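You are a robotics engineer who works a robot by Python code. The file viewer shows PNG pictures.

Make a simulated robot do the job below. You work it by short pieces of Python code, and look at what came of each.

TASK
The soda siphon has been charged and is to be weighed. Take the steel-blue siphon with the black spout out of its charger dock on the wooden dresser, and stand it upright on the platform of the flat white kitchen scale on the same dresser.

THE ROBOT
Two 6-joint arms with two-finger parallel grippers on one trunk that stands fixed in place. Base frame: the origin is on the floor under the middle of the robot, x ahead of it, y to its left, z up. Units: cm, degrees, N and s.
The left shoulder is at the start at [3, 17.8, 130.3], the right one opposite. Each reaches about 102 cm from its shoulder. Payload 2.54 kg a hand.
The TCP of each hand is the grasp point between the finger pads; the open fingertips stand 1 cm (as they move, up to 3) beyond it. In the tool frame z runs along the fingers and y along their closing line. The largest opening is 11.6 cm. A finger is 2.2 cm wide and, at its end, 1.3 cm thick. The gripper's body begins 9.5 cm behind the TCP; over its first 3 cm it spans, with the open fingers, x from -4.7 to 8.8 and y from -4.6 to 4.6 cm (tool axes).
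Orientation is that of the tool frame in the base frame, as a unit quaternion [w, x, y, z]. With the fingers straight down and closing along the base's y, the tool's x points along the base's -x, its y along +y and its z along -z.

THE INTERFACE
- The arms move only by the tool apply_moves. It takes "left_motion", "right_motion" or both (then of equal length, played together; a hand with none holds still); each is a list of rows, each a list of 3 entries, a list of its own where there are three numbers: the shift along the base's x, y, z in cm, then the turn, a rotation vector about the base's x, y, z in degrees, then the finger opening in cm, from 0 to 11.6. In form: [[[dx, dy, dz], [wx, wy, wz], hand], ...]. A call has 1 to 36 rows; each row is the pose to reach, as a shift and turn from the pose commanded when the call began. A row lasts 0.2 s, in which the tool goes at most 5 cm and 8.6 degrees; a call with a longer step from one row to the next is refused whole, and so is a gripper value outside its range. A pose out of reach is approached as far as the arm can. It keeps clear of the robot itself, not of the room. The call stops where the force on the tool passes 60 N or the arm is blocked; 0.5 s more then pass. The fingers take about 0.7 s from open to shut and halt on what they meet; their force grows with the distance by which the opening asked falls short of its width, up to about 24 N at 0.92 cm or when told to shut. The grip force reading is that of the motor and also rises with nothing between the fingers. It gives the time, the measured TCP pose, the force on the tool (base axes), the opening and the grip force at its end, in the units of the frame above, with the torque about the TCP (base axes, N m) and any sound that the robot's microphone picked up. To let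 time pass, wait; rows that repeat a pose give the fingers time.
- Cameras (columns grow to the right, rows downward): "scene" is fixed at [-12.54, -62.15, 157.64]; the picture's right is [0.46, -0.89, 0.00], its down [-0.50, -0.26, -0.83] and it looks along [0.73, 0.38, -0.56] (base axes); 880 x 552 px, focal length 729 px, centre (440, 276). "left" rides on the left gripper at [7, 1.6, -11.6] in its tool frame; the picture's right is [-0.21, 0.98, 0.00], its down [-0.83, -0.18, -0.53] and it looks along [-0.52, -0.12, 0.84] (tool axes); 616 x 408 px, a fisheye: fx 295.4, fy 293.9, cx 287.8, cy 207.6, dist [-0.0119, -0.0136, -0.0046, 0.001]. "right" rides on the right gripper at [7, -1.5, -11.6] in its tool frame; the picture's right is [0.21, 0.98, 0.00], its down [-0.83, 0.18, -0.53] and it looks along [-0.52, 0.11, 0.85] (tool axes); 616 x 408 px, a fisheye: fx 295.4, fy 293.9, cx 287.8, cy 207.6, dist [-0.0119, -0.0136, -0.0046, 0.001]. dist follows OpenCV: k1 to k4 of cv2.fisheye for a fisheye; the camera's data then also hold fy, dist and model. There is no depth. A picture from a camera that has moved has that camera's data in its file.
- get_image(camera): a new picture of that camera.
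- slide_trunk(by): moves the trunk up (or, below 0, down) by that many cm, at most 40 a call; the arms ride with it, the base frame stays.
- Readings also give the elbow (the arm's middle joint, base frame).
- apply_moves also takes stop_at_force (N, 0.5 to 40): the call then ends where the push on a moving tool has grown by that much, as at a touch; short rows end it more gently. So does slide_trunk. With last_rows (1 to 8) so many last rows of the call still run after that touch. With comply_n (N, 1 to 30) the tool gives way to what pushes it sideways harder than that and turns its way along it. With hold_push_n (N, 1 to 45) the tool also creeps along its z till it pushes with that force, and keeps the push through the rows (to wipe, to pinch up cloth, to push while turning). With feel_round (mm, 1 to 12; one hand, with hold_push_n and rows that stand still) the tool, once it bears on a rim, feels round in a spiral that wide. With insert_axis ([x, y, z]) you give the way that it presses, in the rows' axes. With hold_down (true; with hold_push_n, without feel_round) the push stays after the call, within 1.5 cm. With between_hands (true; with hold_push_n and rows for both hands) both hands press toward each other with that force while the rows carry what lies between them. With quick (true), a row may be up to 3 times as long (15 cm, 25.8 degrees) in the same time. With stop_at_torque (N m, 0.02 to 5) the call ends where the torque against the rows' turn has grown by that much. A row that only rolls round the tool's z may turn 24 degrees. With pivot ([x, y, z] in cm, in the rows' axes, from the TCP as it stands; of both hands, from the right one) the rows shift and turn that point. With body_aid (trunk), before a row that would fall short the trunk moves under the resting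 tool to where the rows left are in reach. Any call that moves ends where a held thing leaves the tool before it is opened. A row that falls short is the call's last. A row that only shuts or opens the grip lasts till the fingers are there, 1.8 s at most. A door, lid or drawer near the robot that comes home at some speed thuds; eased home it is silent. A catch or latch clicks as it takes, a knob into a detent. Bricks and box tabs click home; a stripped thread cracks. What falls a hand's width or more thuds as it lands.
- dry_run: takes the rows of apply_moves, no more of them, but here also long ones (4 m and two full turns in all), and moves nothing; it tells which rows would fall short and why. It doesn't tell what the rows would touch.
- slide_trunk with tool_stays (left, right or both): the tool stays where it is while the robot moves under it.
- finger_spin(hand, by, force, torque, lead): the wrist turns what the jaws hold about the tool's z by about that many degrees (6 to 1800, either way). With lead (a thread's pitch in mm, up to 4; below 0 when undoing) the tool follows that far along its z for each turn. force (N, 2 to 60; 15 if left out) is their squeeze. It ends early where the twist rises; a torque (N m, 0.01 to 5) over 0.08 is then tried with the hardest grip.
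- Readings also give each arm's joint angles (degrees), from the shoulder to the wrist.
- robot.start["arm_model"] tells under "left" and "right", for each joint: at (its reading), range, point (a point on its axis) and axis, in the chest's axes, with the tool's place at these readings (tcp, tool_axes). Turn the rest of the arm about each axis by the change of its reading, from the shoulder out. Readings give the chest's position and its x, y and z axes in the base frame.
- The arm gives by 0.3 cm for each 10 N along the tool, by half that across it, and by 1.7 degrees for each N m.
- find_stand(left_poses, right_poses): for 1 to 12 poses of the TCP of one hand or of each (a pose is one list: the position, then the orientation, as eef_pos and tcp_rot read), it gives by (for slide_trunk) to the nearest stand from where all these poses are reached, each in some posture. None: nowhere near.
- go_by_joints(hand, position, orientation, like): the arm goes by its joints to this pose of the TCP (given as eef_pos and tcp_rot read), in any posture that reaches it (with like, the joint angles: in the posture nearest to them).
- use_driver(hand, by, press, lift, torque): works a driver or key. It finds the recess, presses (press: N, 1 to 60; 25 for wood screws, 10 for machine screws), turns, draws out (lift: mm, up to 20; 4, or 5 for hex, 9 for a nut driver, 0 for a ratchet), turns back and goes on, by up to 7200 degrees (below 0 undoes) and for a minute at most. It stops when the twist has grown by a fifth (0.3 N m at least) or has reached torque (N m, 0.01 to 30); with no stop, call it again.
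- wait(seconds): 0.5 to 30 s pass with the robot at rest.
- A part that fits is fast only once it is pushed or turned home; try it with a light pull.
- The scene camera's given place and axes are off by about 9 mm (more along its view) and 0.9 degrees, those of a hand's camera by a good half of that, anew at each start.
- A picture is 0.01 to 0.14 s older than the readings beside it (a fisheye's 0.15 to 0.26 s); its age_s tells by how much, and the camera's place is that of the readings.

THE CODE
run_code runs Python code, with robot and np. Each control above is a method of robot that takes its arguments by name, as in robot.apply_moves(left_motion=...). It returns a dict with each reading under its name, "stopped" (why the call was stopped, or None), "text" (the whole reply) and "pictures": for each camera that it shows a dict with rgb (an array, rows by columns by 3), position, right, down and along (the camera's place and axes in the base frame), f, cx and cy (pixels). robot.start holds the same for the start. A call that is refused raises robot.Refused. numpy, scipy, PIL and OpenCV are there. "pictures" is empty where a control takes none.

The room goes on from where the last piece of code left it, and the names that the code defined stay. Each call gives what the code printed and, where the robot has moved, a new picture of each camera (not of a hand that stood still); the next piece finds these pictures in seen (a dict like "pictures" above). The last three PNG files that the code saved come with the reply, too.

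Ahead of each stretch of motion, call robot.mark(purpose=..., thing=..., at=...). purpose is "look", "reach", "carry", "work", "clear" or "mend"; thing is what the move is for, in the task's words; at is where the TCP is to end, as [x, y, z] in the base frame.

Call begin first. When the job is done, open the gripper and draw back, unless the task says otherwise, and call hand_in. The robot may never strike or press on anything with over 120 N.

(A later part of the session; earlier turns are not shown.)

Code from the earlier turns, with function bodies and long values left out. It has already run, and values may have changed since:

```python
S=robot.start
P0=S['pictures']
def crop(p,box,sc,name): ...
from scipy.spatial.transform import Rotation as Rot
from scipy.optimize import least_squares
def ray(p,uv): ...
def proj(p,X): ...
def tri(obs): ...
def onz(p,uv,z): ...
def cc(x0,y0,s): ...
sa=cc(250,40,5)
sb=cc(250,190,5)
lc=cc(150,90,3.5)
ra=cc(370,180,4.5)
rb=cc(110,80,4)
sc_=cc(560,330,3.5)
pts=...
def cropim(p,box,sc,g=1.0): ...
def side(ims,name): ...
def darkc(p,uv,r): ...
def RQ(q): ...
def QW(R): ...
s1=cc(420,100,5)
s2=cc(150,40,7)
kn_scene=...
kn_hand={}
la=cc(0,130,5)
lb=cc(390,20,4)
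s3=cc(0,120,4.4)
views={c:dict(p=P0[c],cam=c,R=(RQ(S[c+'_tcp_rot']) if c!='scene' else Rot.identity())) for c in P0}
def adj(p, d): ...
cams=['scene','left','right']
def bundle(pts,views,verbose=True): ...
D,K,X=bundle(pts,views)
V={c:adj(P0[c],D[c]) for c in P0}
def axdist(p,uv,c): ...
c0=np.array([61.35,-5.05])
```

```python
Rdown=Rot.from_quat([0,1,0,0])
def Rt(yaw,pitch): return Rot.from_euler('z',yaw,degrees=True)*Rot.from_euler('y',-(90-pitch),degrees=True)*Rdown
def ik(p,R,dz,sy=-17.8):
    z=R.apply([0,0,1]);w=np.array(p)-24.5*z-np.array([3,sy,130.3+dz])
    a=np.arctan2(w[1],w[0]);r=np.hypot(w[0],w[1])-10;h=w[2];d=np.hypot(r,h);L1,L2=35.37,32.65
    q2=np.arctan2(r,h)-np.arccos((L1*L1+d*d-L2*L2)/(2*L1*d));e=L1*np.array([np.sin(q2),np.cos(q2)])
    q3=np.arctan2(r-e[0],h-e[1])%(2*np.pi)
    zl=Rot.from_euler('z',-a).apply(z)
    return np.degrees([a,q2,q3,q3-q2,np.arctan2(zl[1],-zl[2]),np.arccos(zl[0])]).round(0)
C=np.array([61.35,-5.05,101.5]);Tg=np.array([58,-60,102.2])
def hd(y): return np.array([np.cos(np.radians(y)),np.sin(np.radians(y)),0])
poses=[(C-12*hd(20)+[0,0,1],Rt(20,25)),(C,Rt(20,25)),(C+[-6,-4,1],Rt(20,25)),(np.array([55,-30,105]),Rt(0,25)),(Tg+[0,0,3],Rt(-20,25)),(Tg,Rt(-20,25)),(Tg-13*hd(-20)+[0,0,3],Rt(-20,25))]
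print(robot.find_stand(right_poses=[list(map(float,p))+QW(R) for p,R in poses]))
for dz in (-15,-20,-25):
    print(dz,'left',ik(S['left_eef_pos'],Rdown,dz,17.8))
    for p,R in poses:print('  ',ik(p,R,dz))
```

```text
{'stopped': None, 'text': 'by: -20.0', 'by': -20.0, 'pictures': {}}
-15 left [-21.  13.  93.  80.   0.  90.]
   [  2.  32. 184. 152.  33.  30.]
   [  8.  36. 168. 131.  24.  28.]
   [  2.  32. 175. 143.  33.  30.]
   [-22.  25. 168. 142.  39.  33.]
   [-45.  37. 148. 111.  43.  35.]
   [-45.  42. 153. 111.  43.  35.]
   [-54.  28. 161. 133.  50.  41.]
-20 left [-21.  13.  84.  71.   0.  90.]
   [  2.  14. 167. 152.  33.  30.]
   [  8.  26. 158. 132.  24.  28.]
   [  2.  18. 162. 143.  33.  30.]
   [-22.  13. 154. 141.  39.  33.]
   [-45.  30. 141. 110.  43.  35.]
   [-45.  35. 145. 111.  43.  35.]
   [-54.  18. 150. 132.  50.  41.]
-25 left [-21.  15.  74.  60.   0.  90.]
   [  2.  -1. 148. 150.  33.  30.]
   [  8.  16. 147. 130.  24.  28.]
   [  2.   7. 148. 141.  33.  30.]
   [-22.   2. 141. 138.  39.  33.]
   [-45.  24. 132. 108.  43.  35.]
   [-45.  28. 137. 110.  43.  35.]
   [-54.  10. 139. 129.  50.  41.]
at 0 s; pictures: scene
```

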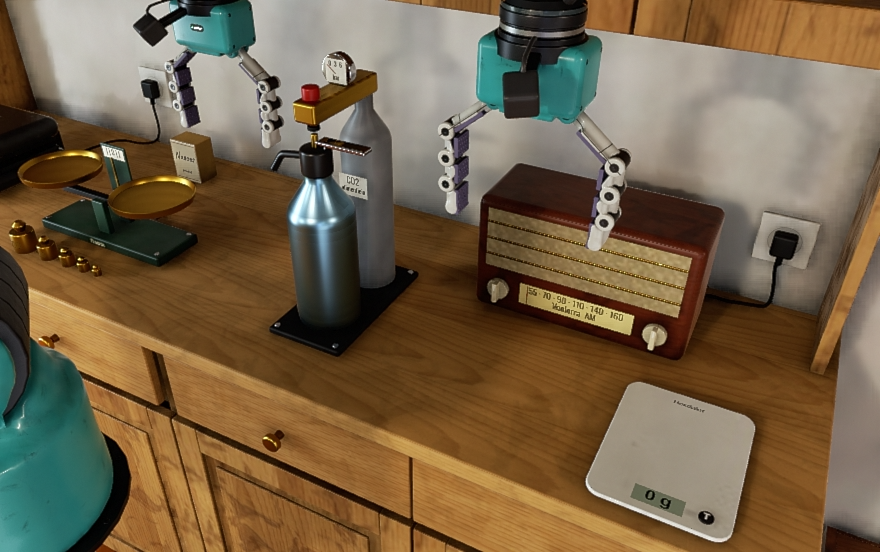

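```python
YAW,PIT=25,25
C=np.array([61.35,-5.05,101.5])
Rg=Rt(YAW,PIT)
pre=C-10*hd(YAW)
def bez(P,t):
    P=[np.array(p,float) for p in P]
    while len(P)>1:P=[(1-t)*a+t*b for a,b in zip(P[:-1],P[1:])]
    return P[0]
def sm(t): t=np.clip(t,0,1);return t*t*(3-2*t)
def path1(p0,R0,n=18):
    rv=(Rg*R0.inv()).as_rotvec();out=[]
    for i in range(1,n+1):
        s=sm(i/n)
        out.append((bez([p0,p0+[9,8,0],pre+[-1.5,-8,0.5],pre],s),Rot.from_rotvec(rv*s)*R0))
    return out
for p,R in path1(np.array(S['right_eef_pos'])+[0,0,-24],Rdown):
    tips=[p+R.apply([0,y,1]) for y in(-7,-5.8,5.8,7)]
    print(p.round(1),ik(p,R,-24),round(min(np.linalg.norm(t[:2]-C[:2]) for t in tips)-5,1),(p+R.apply([9.5,0,-11.6])).round(1))
```

```text
[ 38.4 -43.9 104.6] [-37.   6. 112. 107.   0.  90.] 34.3 [ 28.7 -44.  116.1]
[ 39.  -43.3 104.6] [-36.   5. 112. 107.   2.  89.] 33.4 [ 29.1 -43.5 115.8]
[ 40.  -42.2 104.5] [-35.   5. 113. 108.   4.  87.] 32.0 [ 29.6 -42.7 115.3]
[ 41.3 -40.6 104.4] [-34.   3. 113. 110.   6.  84.] 30.0 [ 30.3 -41.5 114.6]
[ 42.7 -38.6 104.3] [-33.   2. 114. 112.   9.  82.] 27.6 [ 31.  -39.9 113.7]
[ 44.1 -36.1 104.1] [-31.   0. 116. 115.  12.  78.] 24.9 [ 31.8 -37.9 112.5]
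[ 45.5 -33.2 103.9] [-28.  -1. 117. 119.  16.  74.] 21.8 [ 32.6 -35.5 111.1]
[ 46.8 -30.  103.6] [-25.  -3. 120. 123.  19.  70.] 18.6 [ 33.4 -32.9 109.6]
[ 48.  -26.7 103.2] [-22.  -4. 123. 127.  22.  66.] 15.5 [ 34.2 -30.1 107.9]
[ 49.1 -23.4 102.9] [-18.  -4. 126. 131.  26.  61.] 12.6 [ 35.  -27.3 106.2]
[ 49.9 -20.2 102.5] [-15.  -4. 131. 135.  28.  56.] 10.2 [ 35.7 -24.6 104.5]
[ 50.6 -17.3 102.2] [-11.  -3. 135. 138.  31.  51.] 8.4 [ 36.5 -22.2 102.9]
[ 51.2 -14.8 102. ] [ -8.  -1. 140. 141.  34.  47.] 7.2 [ 37.1 -20.1 101.4]
[ 51.6 -12.8 101.8] [ -6.   1. 144. 143.  37.  43.] 6.3 [ 37.8 -18.3 100.2]
[ 51.9 -11.2 101.6] [ -4.   4. 148. 144.  39.  40.] 5.9 [ 38.3 -17.   99.2]
[ 52.1 -10.1 101.6] [ -3.   6. 152. 145.  42.  38.] 5.8 [ 38.7 -16.1  98.4]
[ 52.2  -9.5 101.5] [ -2.   8. 154. 146.  43.  36.] 5.8 [ 39.  -15.6  98. ]
[ 52.3  -9.3 101.5] [ -2.   8. 154. 146.  44.  36.] 5.8 [ 39.1 -15.4  97.8]
at 0 s; pictures: none, as the robot has not moved
```

```python
def rows_from(p0,R0,path,g):
    gs=g if isinstance(g,(list,np.ndarray)) else [g]*len(path)
    return [[[float(v) for v in (p-p0)],[float(v) for v in np.degrees((R*R0.inv()).as_rotvec())],float(w)] for (p,R),w in zip(path,gs)]
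robot.mark(purpose='reach',thing='steel-blue siphon',at=[float(v) for v in C])
r=robot.slide_trunk(by=-24,tool_stays='left');print(r['text'])
p0=np.array(r['right_eef_pos']);R0=RQ(r['right_tcp_rot'])
rows=rows_from(p0,R0,path1(p0,R0),11.6)
d=robot.dry_run(right_motion=rows);print(d)
```

```text
t: 4.2
left_eef_pos: [49.89, -0.58, 123.82]
left_tcp_rot: [-0.001, 0.0, 1.0, 0.001]
left_force: [-0.3, 0.4, -0.1]
left_ft_torque: [-0.01, 0.02, 0.02]
left_grip_width: 11.63
left_finger_force: 0.0
left_joint angles: [-21.4, 13.7, 0.0, 76.1, -0.1, 90.0, 21.4]
left_elbow: [10.91, 14.9, 140.58]
right_eef_pos: [38.19, -44.19, 104.55]
right_tcp_rot: [-0.002, 0.0, 1.0, 0.0]
right_force: [-0.8, -0.6, -0.6]
right_ft_torque: [-0.01, 0.0, 0.02]
right_grip_width: 11.61
right_finger_force: 0.1
right_joint angles: [37.0, 5.5, 0.0, 111.9, 0.0, 90.0, -37.0]
right_elbow: [5.4, -19.67, 141.4]
trunk travel left (down, up): [-11.1, 42.9]
chest position: [0.36, -0.15, 106.18]
chest axes: [[1.0, 0.0, -0.0022], [0.0, 1.0, 0.0011], [0.0022, -0.0011, 1.0]]
{'stopped': None, 'text': 'every row is in reach', 'every row is in reach': '', 'pictures': {}}
at 4 s; pictures: scene, right
```

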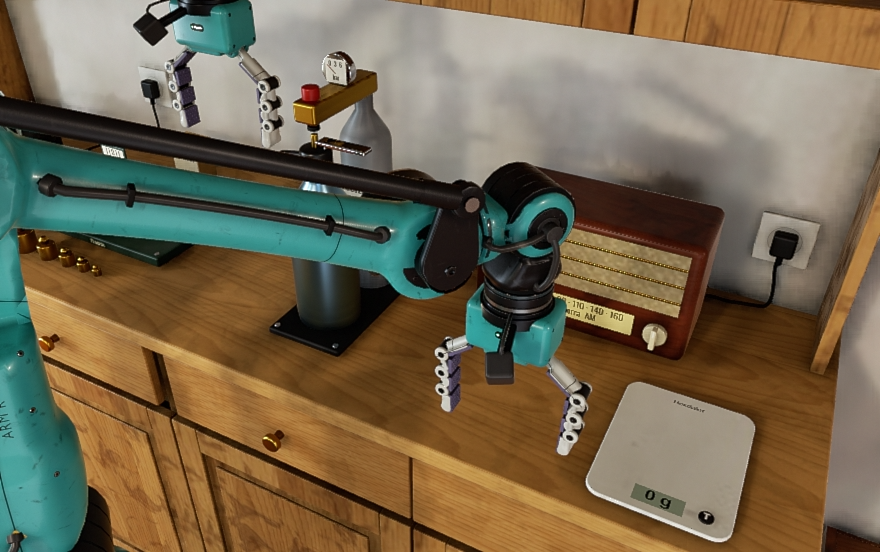

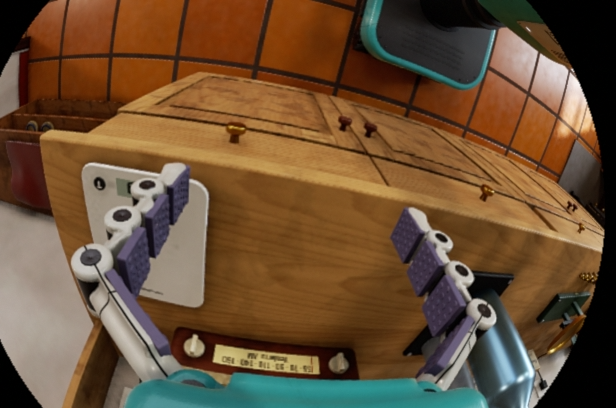

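```python
P1=dict(seen);r1=r
r=robot.apply_moves(right_motion=rows);print(r['text']);r2=r
cmd_p,cmd_R=pre.copy(),Rg
print(pre,QW(Rg))
```

```text
t: 8.9
left_eef_pos: [49.89, -0.52, 123.77]
left_tcp_rot: [-0.001, 0.0, 1.0, 0.001]
left_force: [0.3, -0.3, 0.2]
left_ft_torque: [0.03, -0.02, 0.01]
left_grip_width: 11.63
left_finger_force: 0.1
left_joint angles: [-21.4, 13.7, 0.0, 76.2, -0.1, 90.0, 21.4]
left_elbow: [10.91, 14.9, 140.58]
right_eef_pos: [52.13, -9.11, 101.66]
right_tcp_rot: [0.525, -0.181, 0.824, 0.116]
right_force: [-0.1, 0.7, 0.0]
right_ft_torque: [-0.02, -0.02, -0.03]
right_grip_width: 11.61
right_finger_force: 0.1
right_joint angles: [1.3, 6.9, 0.0, 153.5, 43.7, 35.5, -49.5]
right_elbow: [7.25, -17.88, 141.54]
right joints allow a turn about the tool's z of: [220.0, -120.0]
trunk travel left (down, up): [-11.1, 42.9]
chest position: [0.2, -0.11, 106.16]
chest axes: [[1.0, 0.0, -0.0021], [0.0, 1.0, 0.0004], [0.0021, -0.0004, 1.0]]
[ 52.28692213  -9.27618262 101.5       ] [0.5245634622561082, -0.1825433189304394, 0.823399700986228, 0.11629291979968044]
at 9 s; pictures: scene, right
```

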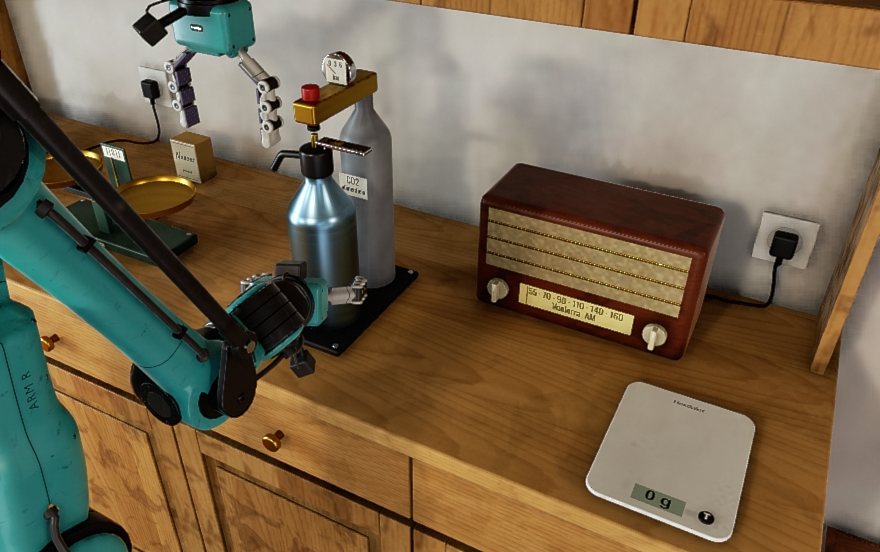

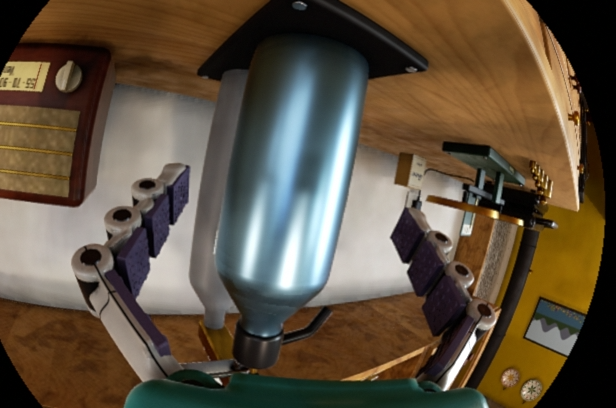

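```python
P2=dict(seen)
from PIL import ImageDraw
def overlay(p,box,sc,c,z0=88.8,g=0.7,extra=[]):
    im=cropim(p,box,sc,g);dr=ImageDraw.Draw(im)
    for z,rad in [(1.2,5),(6,5),(12.7,5),(18,5),(25,2.27),(28.5,2.27)]:
        th=np.linspace(0,2*np.pi,60);W=np.stack([c[0]+rad*np.cos(th),c[1]+rad*np.sin(th),np.full(60,z0+z)],1)
        for u,v in (proj(p,W)-box[:2])*sc: dr.ellipse([u-1,v-1,u+1,v+1],fill=(255,0,0))
    for W in extra:
        u,v=(proj(p,W)-box[:2])*sc;dr.ellipse([u-2,v-2,u+2,v+2],fill=(0,255,0))
    return im
v2=adj(P2['right'],D['right'])
overlay(v2,(170,0,450,400),2.7,C,extra=[X[n] for n in('scrFL','scrFR','scrBR','spouttip')]).save('a.png')
cropim(P2['right'],(180,0,440,130),4.5,.7).save('b.png')
cropim(P1['right'],(60,140,240,320),5).save('c.png')
```

```text
at 9 s; pictures: a.png, b.png, c.png
```

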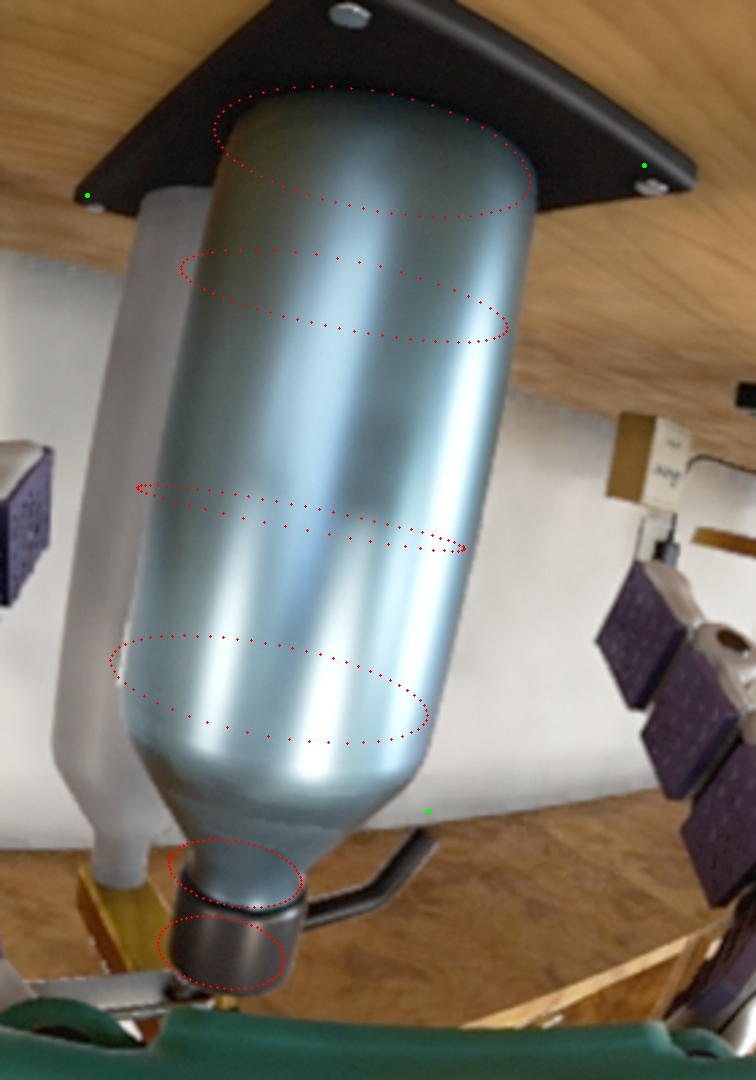

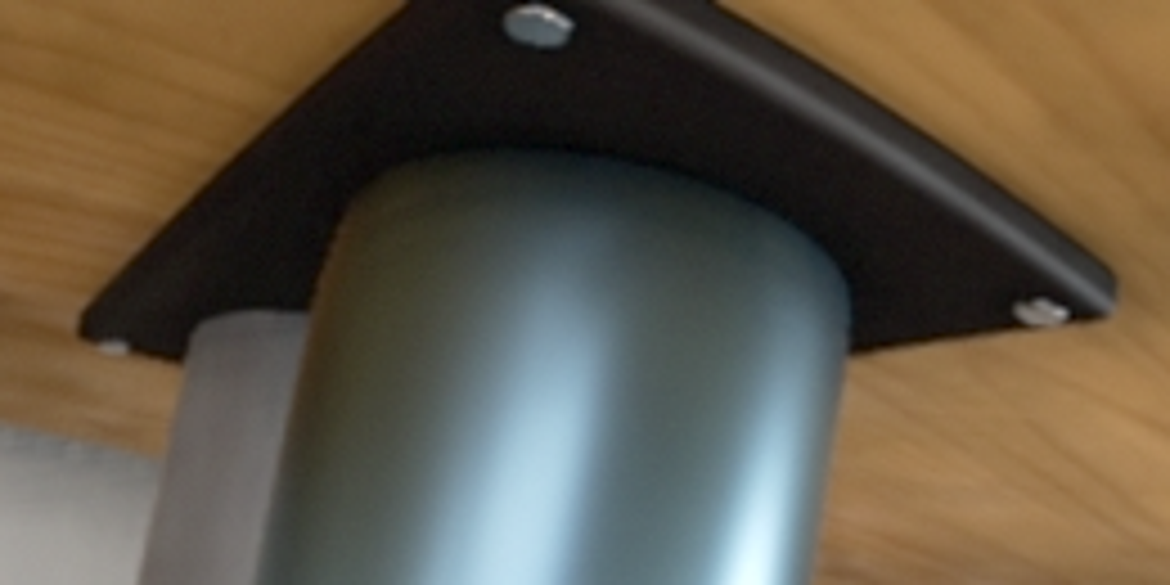

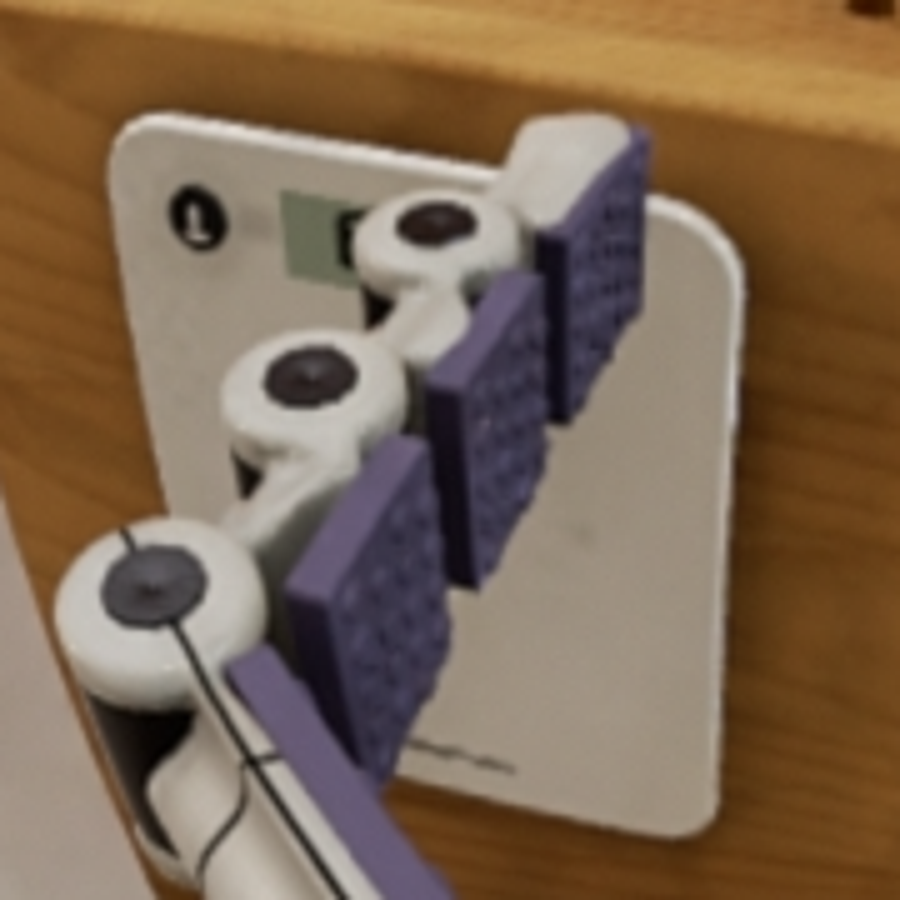

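```python
views['r1']=dict(p=P1['right'],cam='right');views['r2']=dict(p=P2['right'],cam='right')
q1=cc(60,140,5);q2=cc(180,0,4.5);q3=cc(170,0,2.7)
pts['T']['r1']=q1(198,218);pts['dispFR']['r1']=q1(280,190);pts['dispBR']['r1']=q1(288,275);pts['spot']['r1']=q1(583,535)
pts['scrFR']['r2']=q2(538,27);pts['scrFL']['r2']=q2(1041,312);pts['scrBR']['r2']=q2(113,346);pts['spouttip']['r2']=q3(428,838)
D,K,X=bundle(pts,views)
V={v:adj(views[v]['p'],D[views[v]['cam']]) for v in views}
ed=[q3(212,200),q3(170,400),q3(137,585),q3(535,220),q3(505,400),q3(461,600),q2(310,310),q2(258,580),q2(847,350),q2(812,580)]
def fitc(obs,rad=None):
    f=lambda x:[abs((lambda o,d:(np.array(x[:2])-o[:2])@np.array([-d[1],d[0]])/np.hypot(d[0],d[1]))(*ray(p,uv)))-(rad or x[2]) for p,uv in obs]
    s=least_squares(f,[61.3,-5,5]);return s.x.round(2),np.round(s.fun,2)
print(fitc([(V['r2'],e) for e in ed],5))
print(fitc([(V['r2'],e) for e in ed]+[(V['scene'],e) for e in (sb(210,360),sb(544,360),sb(236,590),sb(556,590))]+[(V['left'],e) for e in (lc(312,262),lc(545,240),lc(568,430))]))
```

```text
headTR right [-0.8 -0.8]
spouttip scene [-0.6 -1. ]
cost 31.377569347174386
scene [-0.25 -0.24 -1.93  0.2   0.45 -0.31]
left [0.25 0.   0.17 0.2  0.07 0.14]
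right [-0.44 -0.54 -1.13 -0.08  0.08  0.25]
[[ 1.34  7.15 -6.58]
 [ 1.35  7.1  -4.19]
 [ 1.36  7.04 -1.8 ]]
scrFL [54.36  0.51 89.31]
scrFR [ 54.36 -10.27  89.34]
scrBR [ 77.24 -10.23  89.3 ]
redtop [ 60.82  -4.98 126.12]
headTL [ 59.13  -3.38 124.31]
headTR [ 59.19  -6.56 124.25]
headBR [ 59.03  -6.58 121.9 ]
spouttip [ 60.65   2.9  112.79]
levTipF [ 59.96 -13.49 118.8 ]
levTipB [ 62.03 -13.34 118.88]
stemBase [ 60.62  -4.95 117.74]
T [ 48.32 -65.44  89.55]
dispFL [ 47.1  -56.92  89.56]
dispFR [ 47.13 -62.93  89.54]
dispBL [ 49.48 -56.95  89.56]
dispBR [ 49.49 -62.92  89.54]
spot [ 55.61 -55.07  89.56]
scrBL [77.31  0.45 89.31]
balFR [59.88 31.19 90.29]
balBR [67.62 31.11 90.3 ]
balFL [59.65 58.87 90.3 ]
balCard [ 67.02  45.23 103.55]
logo [ 65.9  -59.9   89.55]
(array([61.02, -4.72,  5.  ]), array([ 0.01, -0.02, -0.  ,  0.03,  0.03, -0.07,  0.08, -0.06, -0.01,
        0.03]))
(array([60.76, -4.88,  4.96]), array([-0.02, -0.05, -0.03,  0.01,  0.02, -0.09,  0.05, -0.09, -0.03,
        0.01, -0.04,  0.07,  0.04, -0.01,  0.09,  0.1 , -0.04]))
at 9 s; pictures: none, as the robot has not moved
```

```python
C=np.array([61.0,-4.77,101.8])
robot.mark(purpose='reach',thing='steel-blue siphon',at=[float(v) for v in C])
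p0=np.array(r['right_eef_pos']);n=10
path=[(p0+(C-p0)*sm(i/n),Rg) for i in range(1,n+1)]
rows=rows_from(p0,Rg,path,11.6)
d=robot.dry_run(right_motion=rows);print(d['text'])
if 'every row' in d['text']:
    r=robot.apply_moves(right_motion=rows);print(r['text'])
```

```text
every row is in reach
t: 11.2
left_eef_pos: [49.89, -0.56, 123.6]
left_tcp_rot: [-0.001, 0.0, 1.0, 0.001]
left_force: [-0.7, 0.0, 0.4]
left_ft_torque: [-0.04, -0.03, 0.03]
left_grip_width: 11.63
left_finger_force: 0.0
left_joint angles: [-21.4, 13.7, 0.0, 76.2, -0.1, 90.0, 21.4]
left_elbow: [10.69, 14.73, 140.44]
right_eef_pos: [60.89, -4.8, 101.79]
right_tcp_rot: [0.525, -0.181, 0.824, 0.116]
right_force: [0.2, 0.0, 0.4]
right_ft_torque: [-0.01, 0.0, 0.02]
right_grip_width: 11.61
right_finger_force: 0.1
right_joint angles: [-5.6, 17.2, 0.0, 148.1, 35.6, 31.1, -39.9]
right_elbow: [13.55, -16.72, 139.98]
right joints allow a turn about the tool's z of: [210.0, -130.0]
trunk travel left (down, up): [-11.1, 42.9]
chest position: [0.25, -0.1, 106.16]
chest axes: [[1.0, 0.0, -0.0025], [0.0, 1.0, 0.0003], [0.0025, -0.0003, 1.0]]
at 11 s; pictures: scene, right
```

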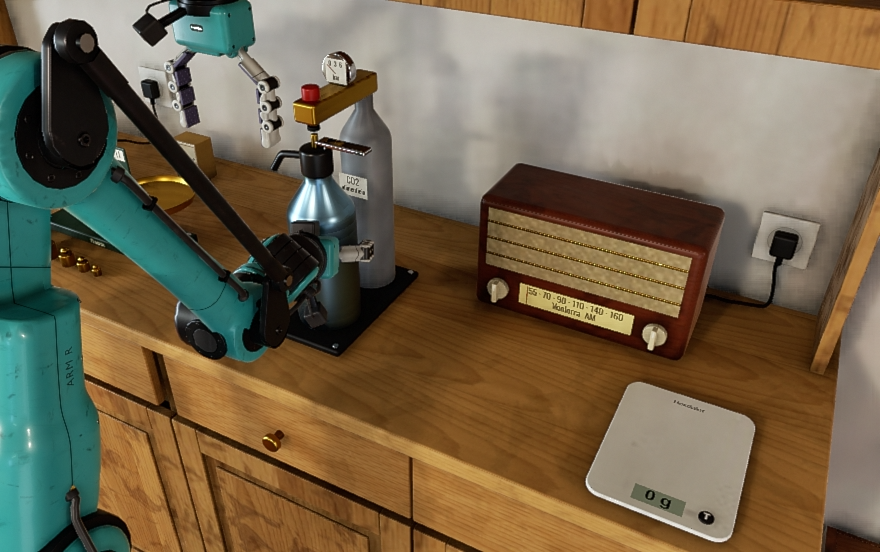

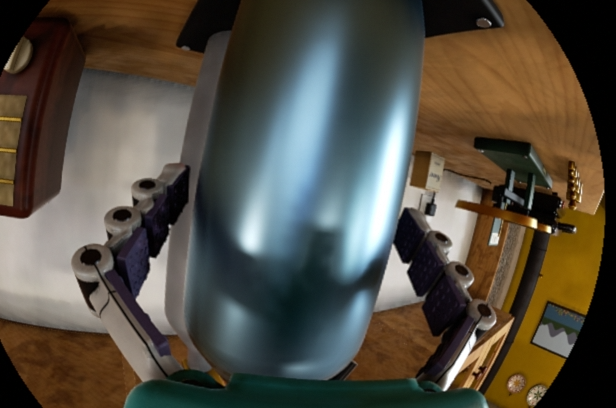

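```python
P3=dict(seen);v3=adj(P3['right'],D['right'])
cx,res_=fitc([(v3,e) for e in [(197,190),(186,300),(230,35),(419,100),(400,207),(372,310),(424,30)]],5)
off=Rg.inv().apply(np.array([cx[0],cx[1],r['right_eef_pos'][2]])-r['right_eef_pos']);print(cx,res_,off.round(2))
if abs(off[1])<0.35 and abs(off[2])<0.7:
    z=[0,0,0]
    r=robot.apply_moves(right_motion=[[z,z,10.8],[z,z,10.0],[z,z,9.0],[z,z,0.0]]);print(r['text']);rg=r
```

```text
[61.12 -4.79  5.  ] [ 0.01 -0.07  0.06  0.03 -0.01 -0.03  0.01] [-0.09 -0.09  0.19]
t: 13.5
left_eef_pos: [49.9, -0.57, 123.6]
left_tcp_rot: [-0.001, 0.0, 1.0, 0.001]
left_force: [0.1, 0.4, -0.6]
left_mean force: [-0.04, -0.16, 0.04]
left_ft_torque: [-0.02, 0.0, 0.01]
left_grip_width: 11.63
left_finger_force: 0.0
left_joint angles: [-21.4, 13.6, 0.0, 76.2, -0.1, 90.0, 21.4]
left_elbow: [10.6, 14.68, 140.85]
right_eef_pos: [61.01, -4.94, 101.7]
right_tcp_rot: [0.523, -0.181, 0.824, 0.118]
right_force: [2.3, -0.7, 0.4]
right_mean force: [0.58, -0.84, -0.12]
right_ft_torque: [-0.04, 0.12, 0.01]
right_grip_width: 9.73
right_finger_force: 23.5
right_joint angles: [-5.5, 17.2, 0.0, 147.9, 35.5, 31.3, -39.7]
right_elbow: [13.55, -16.72, 139.98]
right joints allow a turn about the tool's z of: [210.0, -130.0]
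trunk travel left (down, up): [-11.1, 42.9]
chest position: [0.23, -0.1, 106.27]
chest axes: [[1.0, 0.0, -0.0027], [0.0, 1.0, 0.0004], [0.0027, -0.0004, 1.0]]
at 14 s; pictures: scene, right
```

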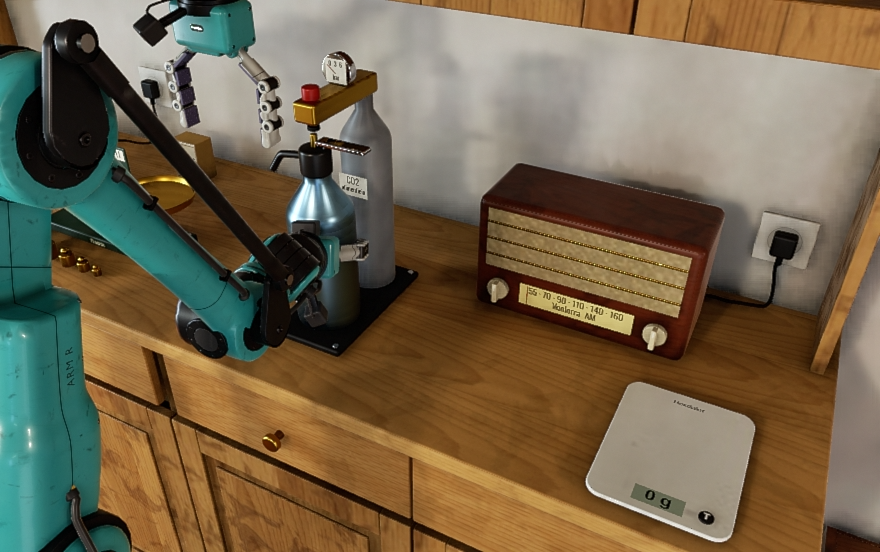

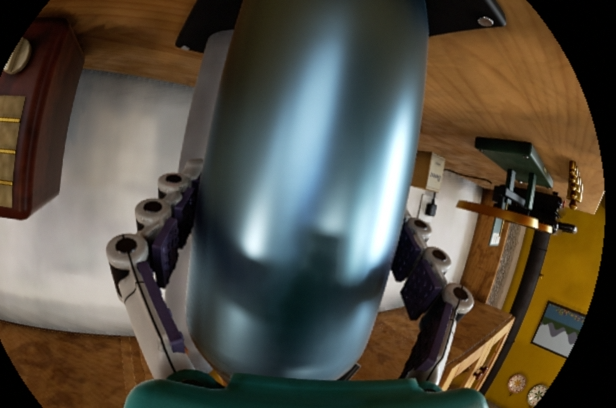

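```python
P4=dict(seen)
Tg=np.array([57.6,-59.9,102.3])
robot.mark(purpose='carry',thing='steel-blue siphon',at=[float(v) for v in Tg])
z=[0,0,0]
r=robot.apply_moves(right_motion=[[[0,0,h],z,0] for h in (0.2,0.4,0.55)]);print(r['text'])
ps=robot.get_image(camera='scene')['pictures']['scene']
side([cropim(p,(290,110,345,185),7) for p in (P0['scene'],P4['scene'],ps)],'a.png')
```

```text
t: 14.5
left_eef_pos: [49.93, -0.58, 123.59]
left_tcp_rot: [-0.001, 0.0, 1.0, 0.001]
left_force: [0.3, 0.4, 0.5]
left_ft_torque: [0.02, 0.0, -0.05]
left_grip_width: 11.63
left_finger_force: 0.0
left_joint angles: [-21.5, 13.6, 0.0, 76.1, -0.1, 90.0, 21.5]
left_elbow: [10.86, 14.44, 140.73]
right_eef_pos: [61.19, -4.87, 102.22]
right_tcp_rot: [0.523, -0.181, 0.824, 0.118]
right_force: [0.7, 0.6, -10.8]
right_ft_torque: [0.01, -0.01, 0.0]
right_grip_width: 9.73
right_finger_force: 24.4
right_joint angles: [-5.6, 16.6, 0.0, 147.0, 35.4, 31.2, -39.5]
right_elbow: [13.15, -16.98, 139.86]
right joints allow a turn about the tool's z of: [210.0, -130.0]
trunk travel left (down, up): [-11.1, 42.9]
chest position: [0.44, -0.01, 106.23]
chest axes: [[1.0, 0.0, -0.0033], [0.0, 1.0, 0.0004], [0.0033, -0.0004, 1.0]]
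at 15 s; pictures: scene, right, a.png
```

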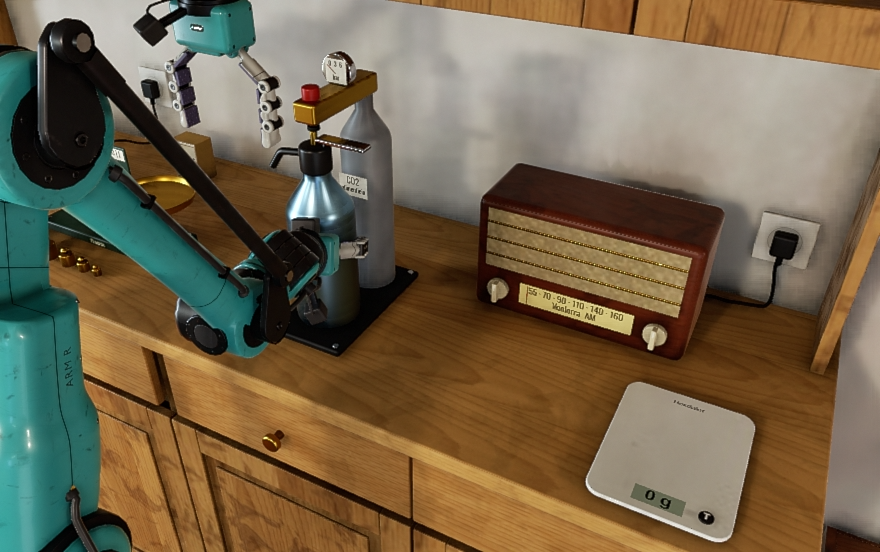

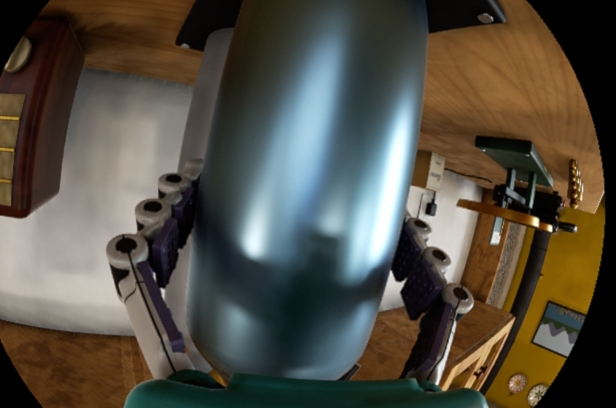

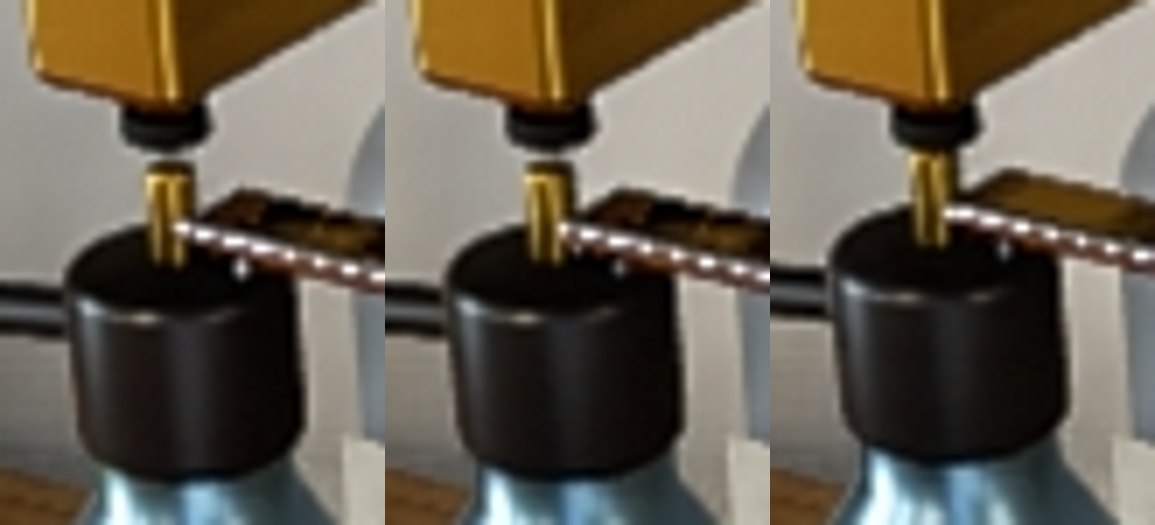

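```python
from scipy.interpolate import PchipInterpolator
p0=np.array(r['right_eef_pos']);YF=-15
end=np.array([57.6,-59.9,p0[2]+1.3])
A=[p0[:2],p0[:2]+[-5,0],p0[:2]+[-6.2,-1.5],p0[:2]+[-6.2,-9]]
B=[A[-1],A[-1]+[0,-15],end[:2]+[-1,15],end[:2]]
cur=np.array([bez(A,t) for t in np.linspace(0,1,100)]+[bez(B,t) for t in np.linspace(0,1,200)[1:]])
sl=np.r_[0,np.cumsum(np.linalg.norm(np.diff(cur,axis=0),axis=1))];L=sl[-1]
n=36
sp=PchipInterpolator([-1,0,3,7,12,20,28,32,34,36],[0,0,0.8,3.2,10,32,53,L-1.0,L,L])
zp=PchipInterpolator([0,6,12,18,29,36],[0,0,1.2,3,3,1.3])
path=[]
for i in range(1,n+1):
    s=float(sp(i));xy=[np.interp(s,sl,cur[:,k]) for k in(0,1)]
    path.append((np.array(xy+[p0[2]+float(zp(i))]),Rt(YAW+(YF-YAW)*sm((s-9)/(L-9)),PIT)))
for p,R in path[::2]:print(p.round(1),ik(p,R,-24))
rows=rows_from(p0,Rg,path,0)
d=robot.dry_run(right_motion=rows);print(d['text'])
if 'every row' in d['text']:
    r=robot.apply_moves(right_motion=rows);print(r['text'])
```

```text
[ 61.1  -4.9 102.2] [  5.  17. 147. 130.  36.  31.]
[ 60.4  -4.9 102.2] [  5.  17. 148. 131.  36.  31.]
[ 59.4  -5.  102.2] [  5.  15. 148. 133.  36.  31.]
[ 58.   -5.2 102.3] [  5.  14. 149. 136.  36.  32.]
[ 56.3  -6.4 102.6] [  3.  11. 149. 139.  38.  33.]
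[ 55.3  -9.2 103.2] [ -1.   8. 148. 140.  44.  36.]
[ 55.  -12.9 103.7] [ -8.   7. 147. 140.  49.  40.]
[ 55.  -18.  104.5] [-15.   6. 145. 139.  53.  44.]
[ 55.2 -24.  105.1] [-22.   6. 143. 137.  54.  46.]
[ 55.5 -30.1 105.2] [-28.   8. 142. 134.  53.  45.]
[ 55.8 -35.6 105.2] [-32.  10. 142. 132.  52.  43.]
[ 56.2 -41.5 105.2] [-36.  13. 141. 128.  50.  41.]
[ 56.7 -47.1 105.2] [-39.  16. 139. 123.  48.  39.]
[ 57.  -51.9 105.2] [-42.  19. 138. 118.  47.  38.]
[ 57.3 -55.4 105.2] [-45.  22. 136. 114.  47.  39.]
[ 57.5 -58.  105. ] [-46.  25. 135. 110.  48.  39.]
[ 57.6 -59.6 104.5] [-47.  27. 135. 108.  49.  40.]
[ 57.6 -59.9 103.9] [-48.  28. 136. 108.  49.  40.]
every row is in reach
t: 22.9
left_eef_pos: [49.98, -0.61, 123.7]
left_tcp_rot: [-0.001, 0.0, 1.0, 0.001]
left_force: [-0.2, 0.2, -0.3]
left_ft_torque: [-0.01, -0.03, 0.02]
left_grip_width: 11.63
left_finger_force: 0.0
left_joint angles: [-21.3, 13.5, 0.0, 76.2, 0.0, 89.9, 21.3]
left_elbow: [10.86, 14.44, 140.73]
right_eef_pos: [57.38, -59.87, 103.58]
right_tcp_rot: [0.536, 0.108, 0.835, -0.069]
right_force: [-0.2, 0.0, -10.9]
right_ft_torque: [0.01, -0.04, 0.0]
right_grip_width: 9.73
right_finger_force: 23.8
right_joint angles: [47.9, 26.9, 0.0, 136.3, 50.1, 40.2, -57.6]
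right_elbow: [13.87, -29.69, 137.66]
right joints allow a turn about the tool's z of: [230.0, -110.0]
trunk travel left (down, up): [-11.1, 42.9]
chest position: [0.29, -0.16, 106.12]
chest axes: [[1.0, 0.0, -0.0033], [0.0, 1.0, 0.0024], [0.0033, -0.0024, 1.0]]
at 23 s; pictures: scene, right
```

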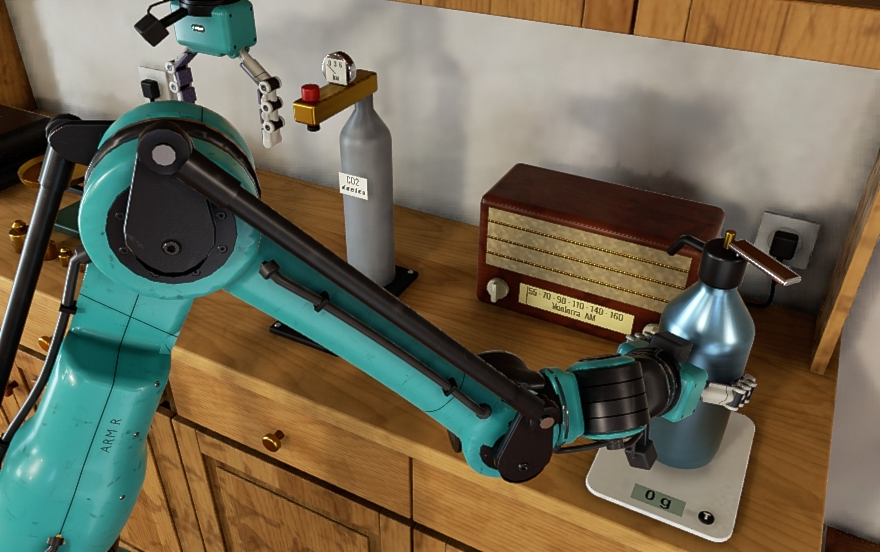

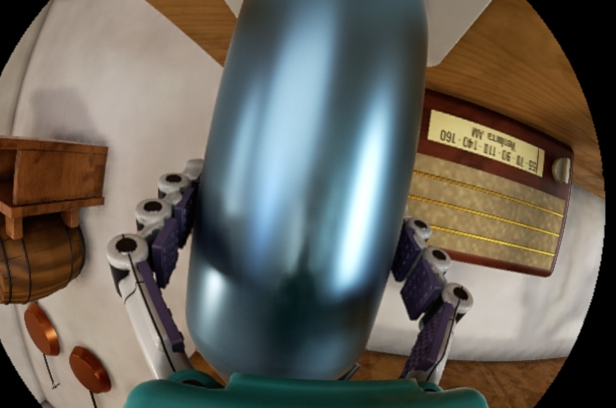

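```python
hs=np.cumsum([.25,.3,.25,.2]+[.1]*12)
r=robot.apply_moves(right_motion=[[[0,0,-float(h)],z,0] for h in hs],stop_at_force=6);print(r['stopped']);print(r['text'])
```

```text
stopped in row 11 (right hand): the force on the tool changed by as much as was asked; the commanded pose now lies on the row's line, as far along as the tool got
t: 25.5
left_eef_pos: [49.98, -0.62, 123.69]
left_tcp_rot: [-0.001, 0.0, 1.0, 0.001]
left_force: [-0.1, 0.5, 0.1]
left_ft_torque: [0.0, 0.02, 0.02]
left_grip_width: 11.63
left_finger_force: 0.1
left_joint angles: [-21.3, 13.6, 0.0, 76.2, 0.0, 90.0, 21.3]
left_elbow: [10.86, 14.44, 140.73]
right_eef_pos: [57.4, -59.77, 102.42]
right_tcp_rot: [0.534, 0.109, 0.835, -0.068]
right_force: [0.7, -0.4, -7.4]
right_ft_torque: [0.04, 0.03, 0.0]
right_grip_width: 9.73
right_finger_force: 23.5
right_joint angles: [47.9, 28.6, 0.0, 138.3, 50.0, 40.4, -57.4]
right_elbow: [14.27, -30.37, 137.17]
right joints allow a turn about the tool's z of: [230.0, -110.0]
trunk travel left (down, up): [-11.1, 42.9]
chest position: [0.28, -0.15, 106.12]
chest axes: [[1.0, 0.0, -0.0031], [0.0, 1.0, 0.0022], [0.0031, -0.0022, 1.0]]
stopped in row 11 (right hand): the force on the tool changed by as much as was asked; the commanded pose now lies on the row's line, as far along as the tool got
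at 26 s; pictures: scene, right
```

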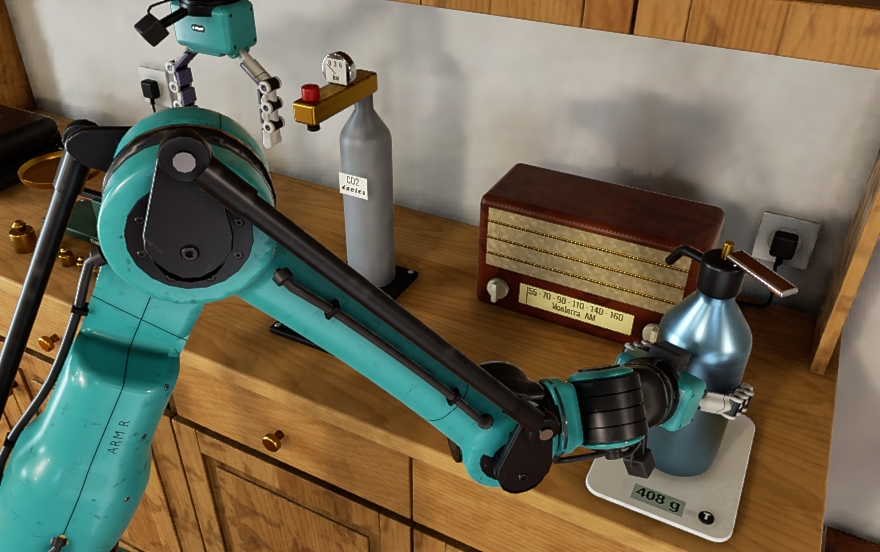

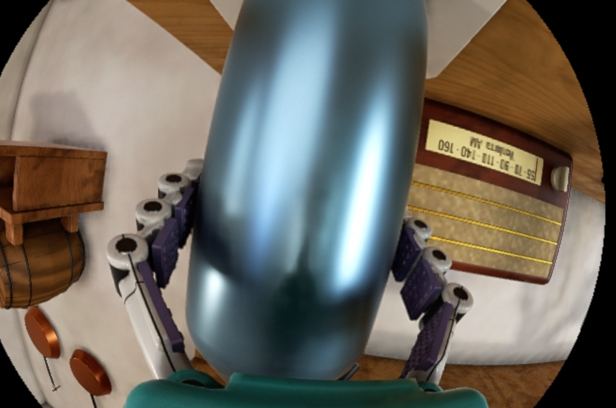

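```python
r=robot.apply_moves(right_motion=[[[0,0,-0.07],z,0],[[0,0,-0.13],z,0]]);print(r['right_eef_pos'],r['right_force'])
p0=np.array(r['right_eef_pos']);back=p0-14*hd(YF)+[0,0,3]
robot.mark(purpose='clear',thing='steel-blue siphon',at=[float(v) for v in back])
n=12
rows=[[z,z,9.8],[z,z,10.8],[z,z,11.6]]+[[[float(v) for v in (back-p0)*sm(i/n)],z,11.6] for i in range(1,n+1)]
d=robot.dry_run(right_motion=rows);print(d['text'])
if 'every row' in d['text'] and r['right_force'][2]>-7:
    r=robot.apply_moves(right_motion=rows);print(r['text'])
    ps=robot.get_image(camera='scene')['pictures']['scene']
    cropim(ps,(560,220,840,552),3).save('a.png')
```

```text
[57.36, -59.72, 102.41] [0.8, -1.5, -5.6]
every row is in reach
t: 31.0
left_eef_pos: [49.93, -0.57, 123.72]
left_tcp_rot: [-0.001, 0.0, 1.0, 0.001]
left_force: [0.7, -0.6, -0.2]
left_ft_torque: [-0.03, -0.03, 0.03]
left_grip_width: 11.63
left_finger_force: 0.1
left_joint angles: [-21.4, 13.7, 0.0, 76.2, 0.0, 90.0, 21.4]
left_elbow: [10.9, 14.48, 140.64]
right_eef_pos: [43.91, -56.18, 105.2]
right_tcp_rot: [0.534, 0.11, 0.835, -0.071]
right_force: [-0.2, 1.2, -1.1]
right_ft_torque: [0.03, -0.02, 0.01]
right_grip_width: 11.6
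right_finger_force: 0.1
right_joint angles: [59.5, 11.5, 0.0, 140.6, 56.7, 49.6, -67.1]
right_elbow: [6.6, -23.94, 140.85]
right joints allow a turn about the tool's z of: [240.0, -100.0]
trunk travel left (down, up): [-11.1, 42.9]
chest position: [0.18, -0.24, 106.13]
chest axes: [[1.0, 0.0, -0.0021], [0.0, 1.0, 0.0014], [0.0021, -0.0014, 1.0]]
at 31 s; pictures: scene, right, a.png
```

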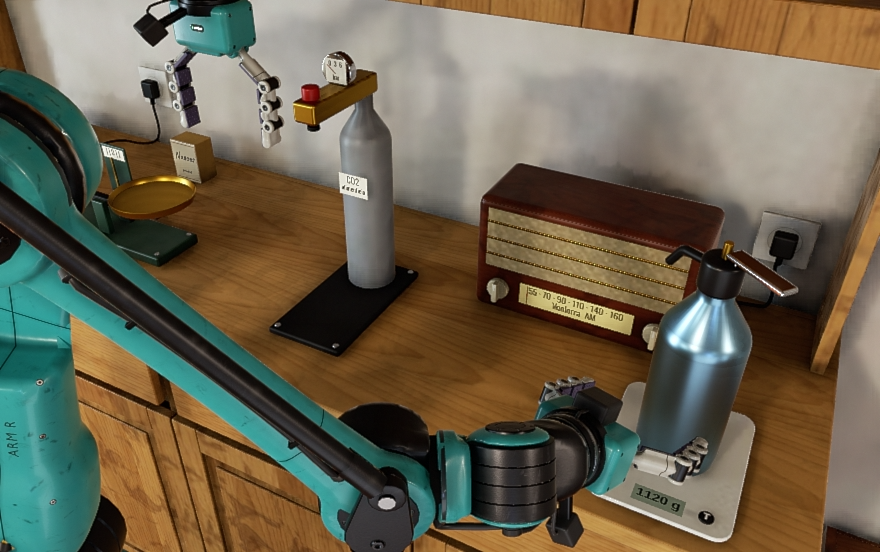

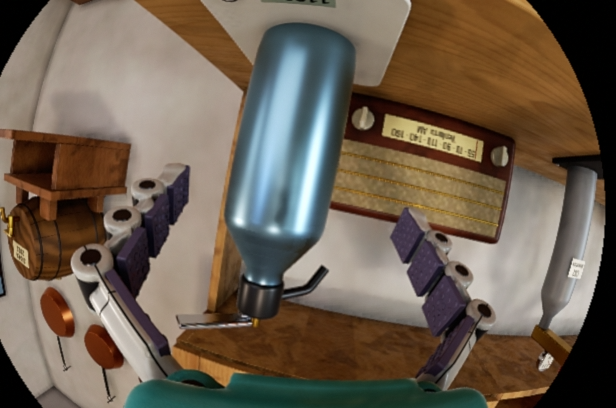

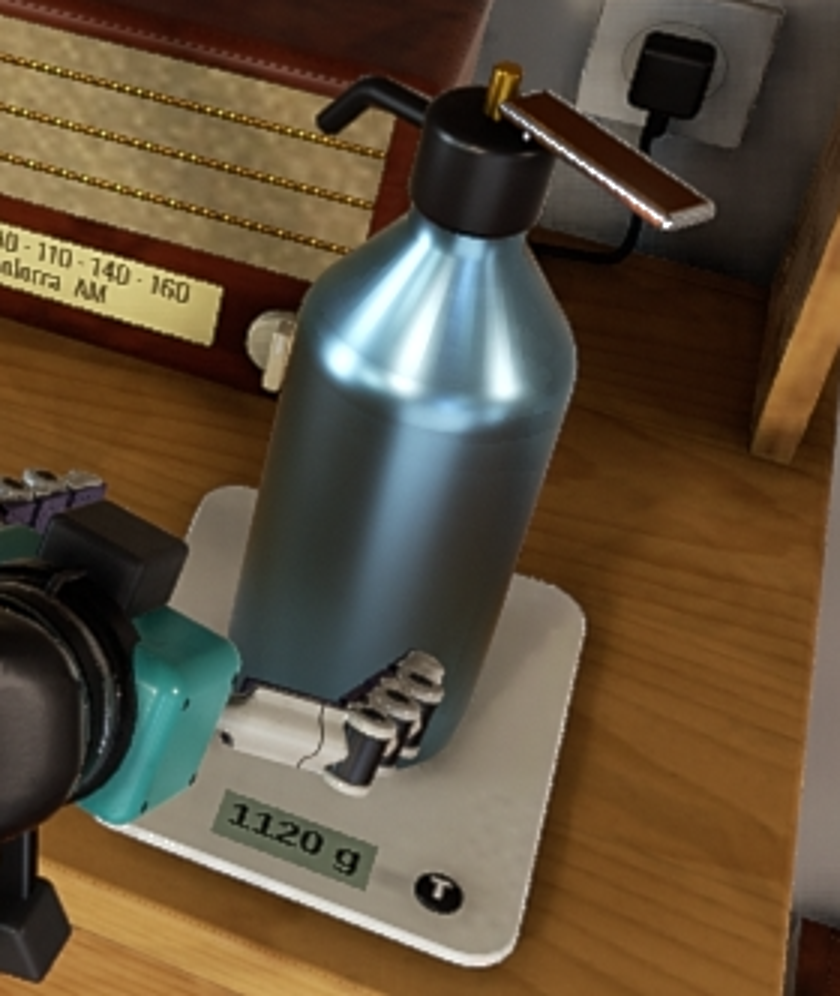

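Request:
hand_in()

```text
Handed in.
```

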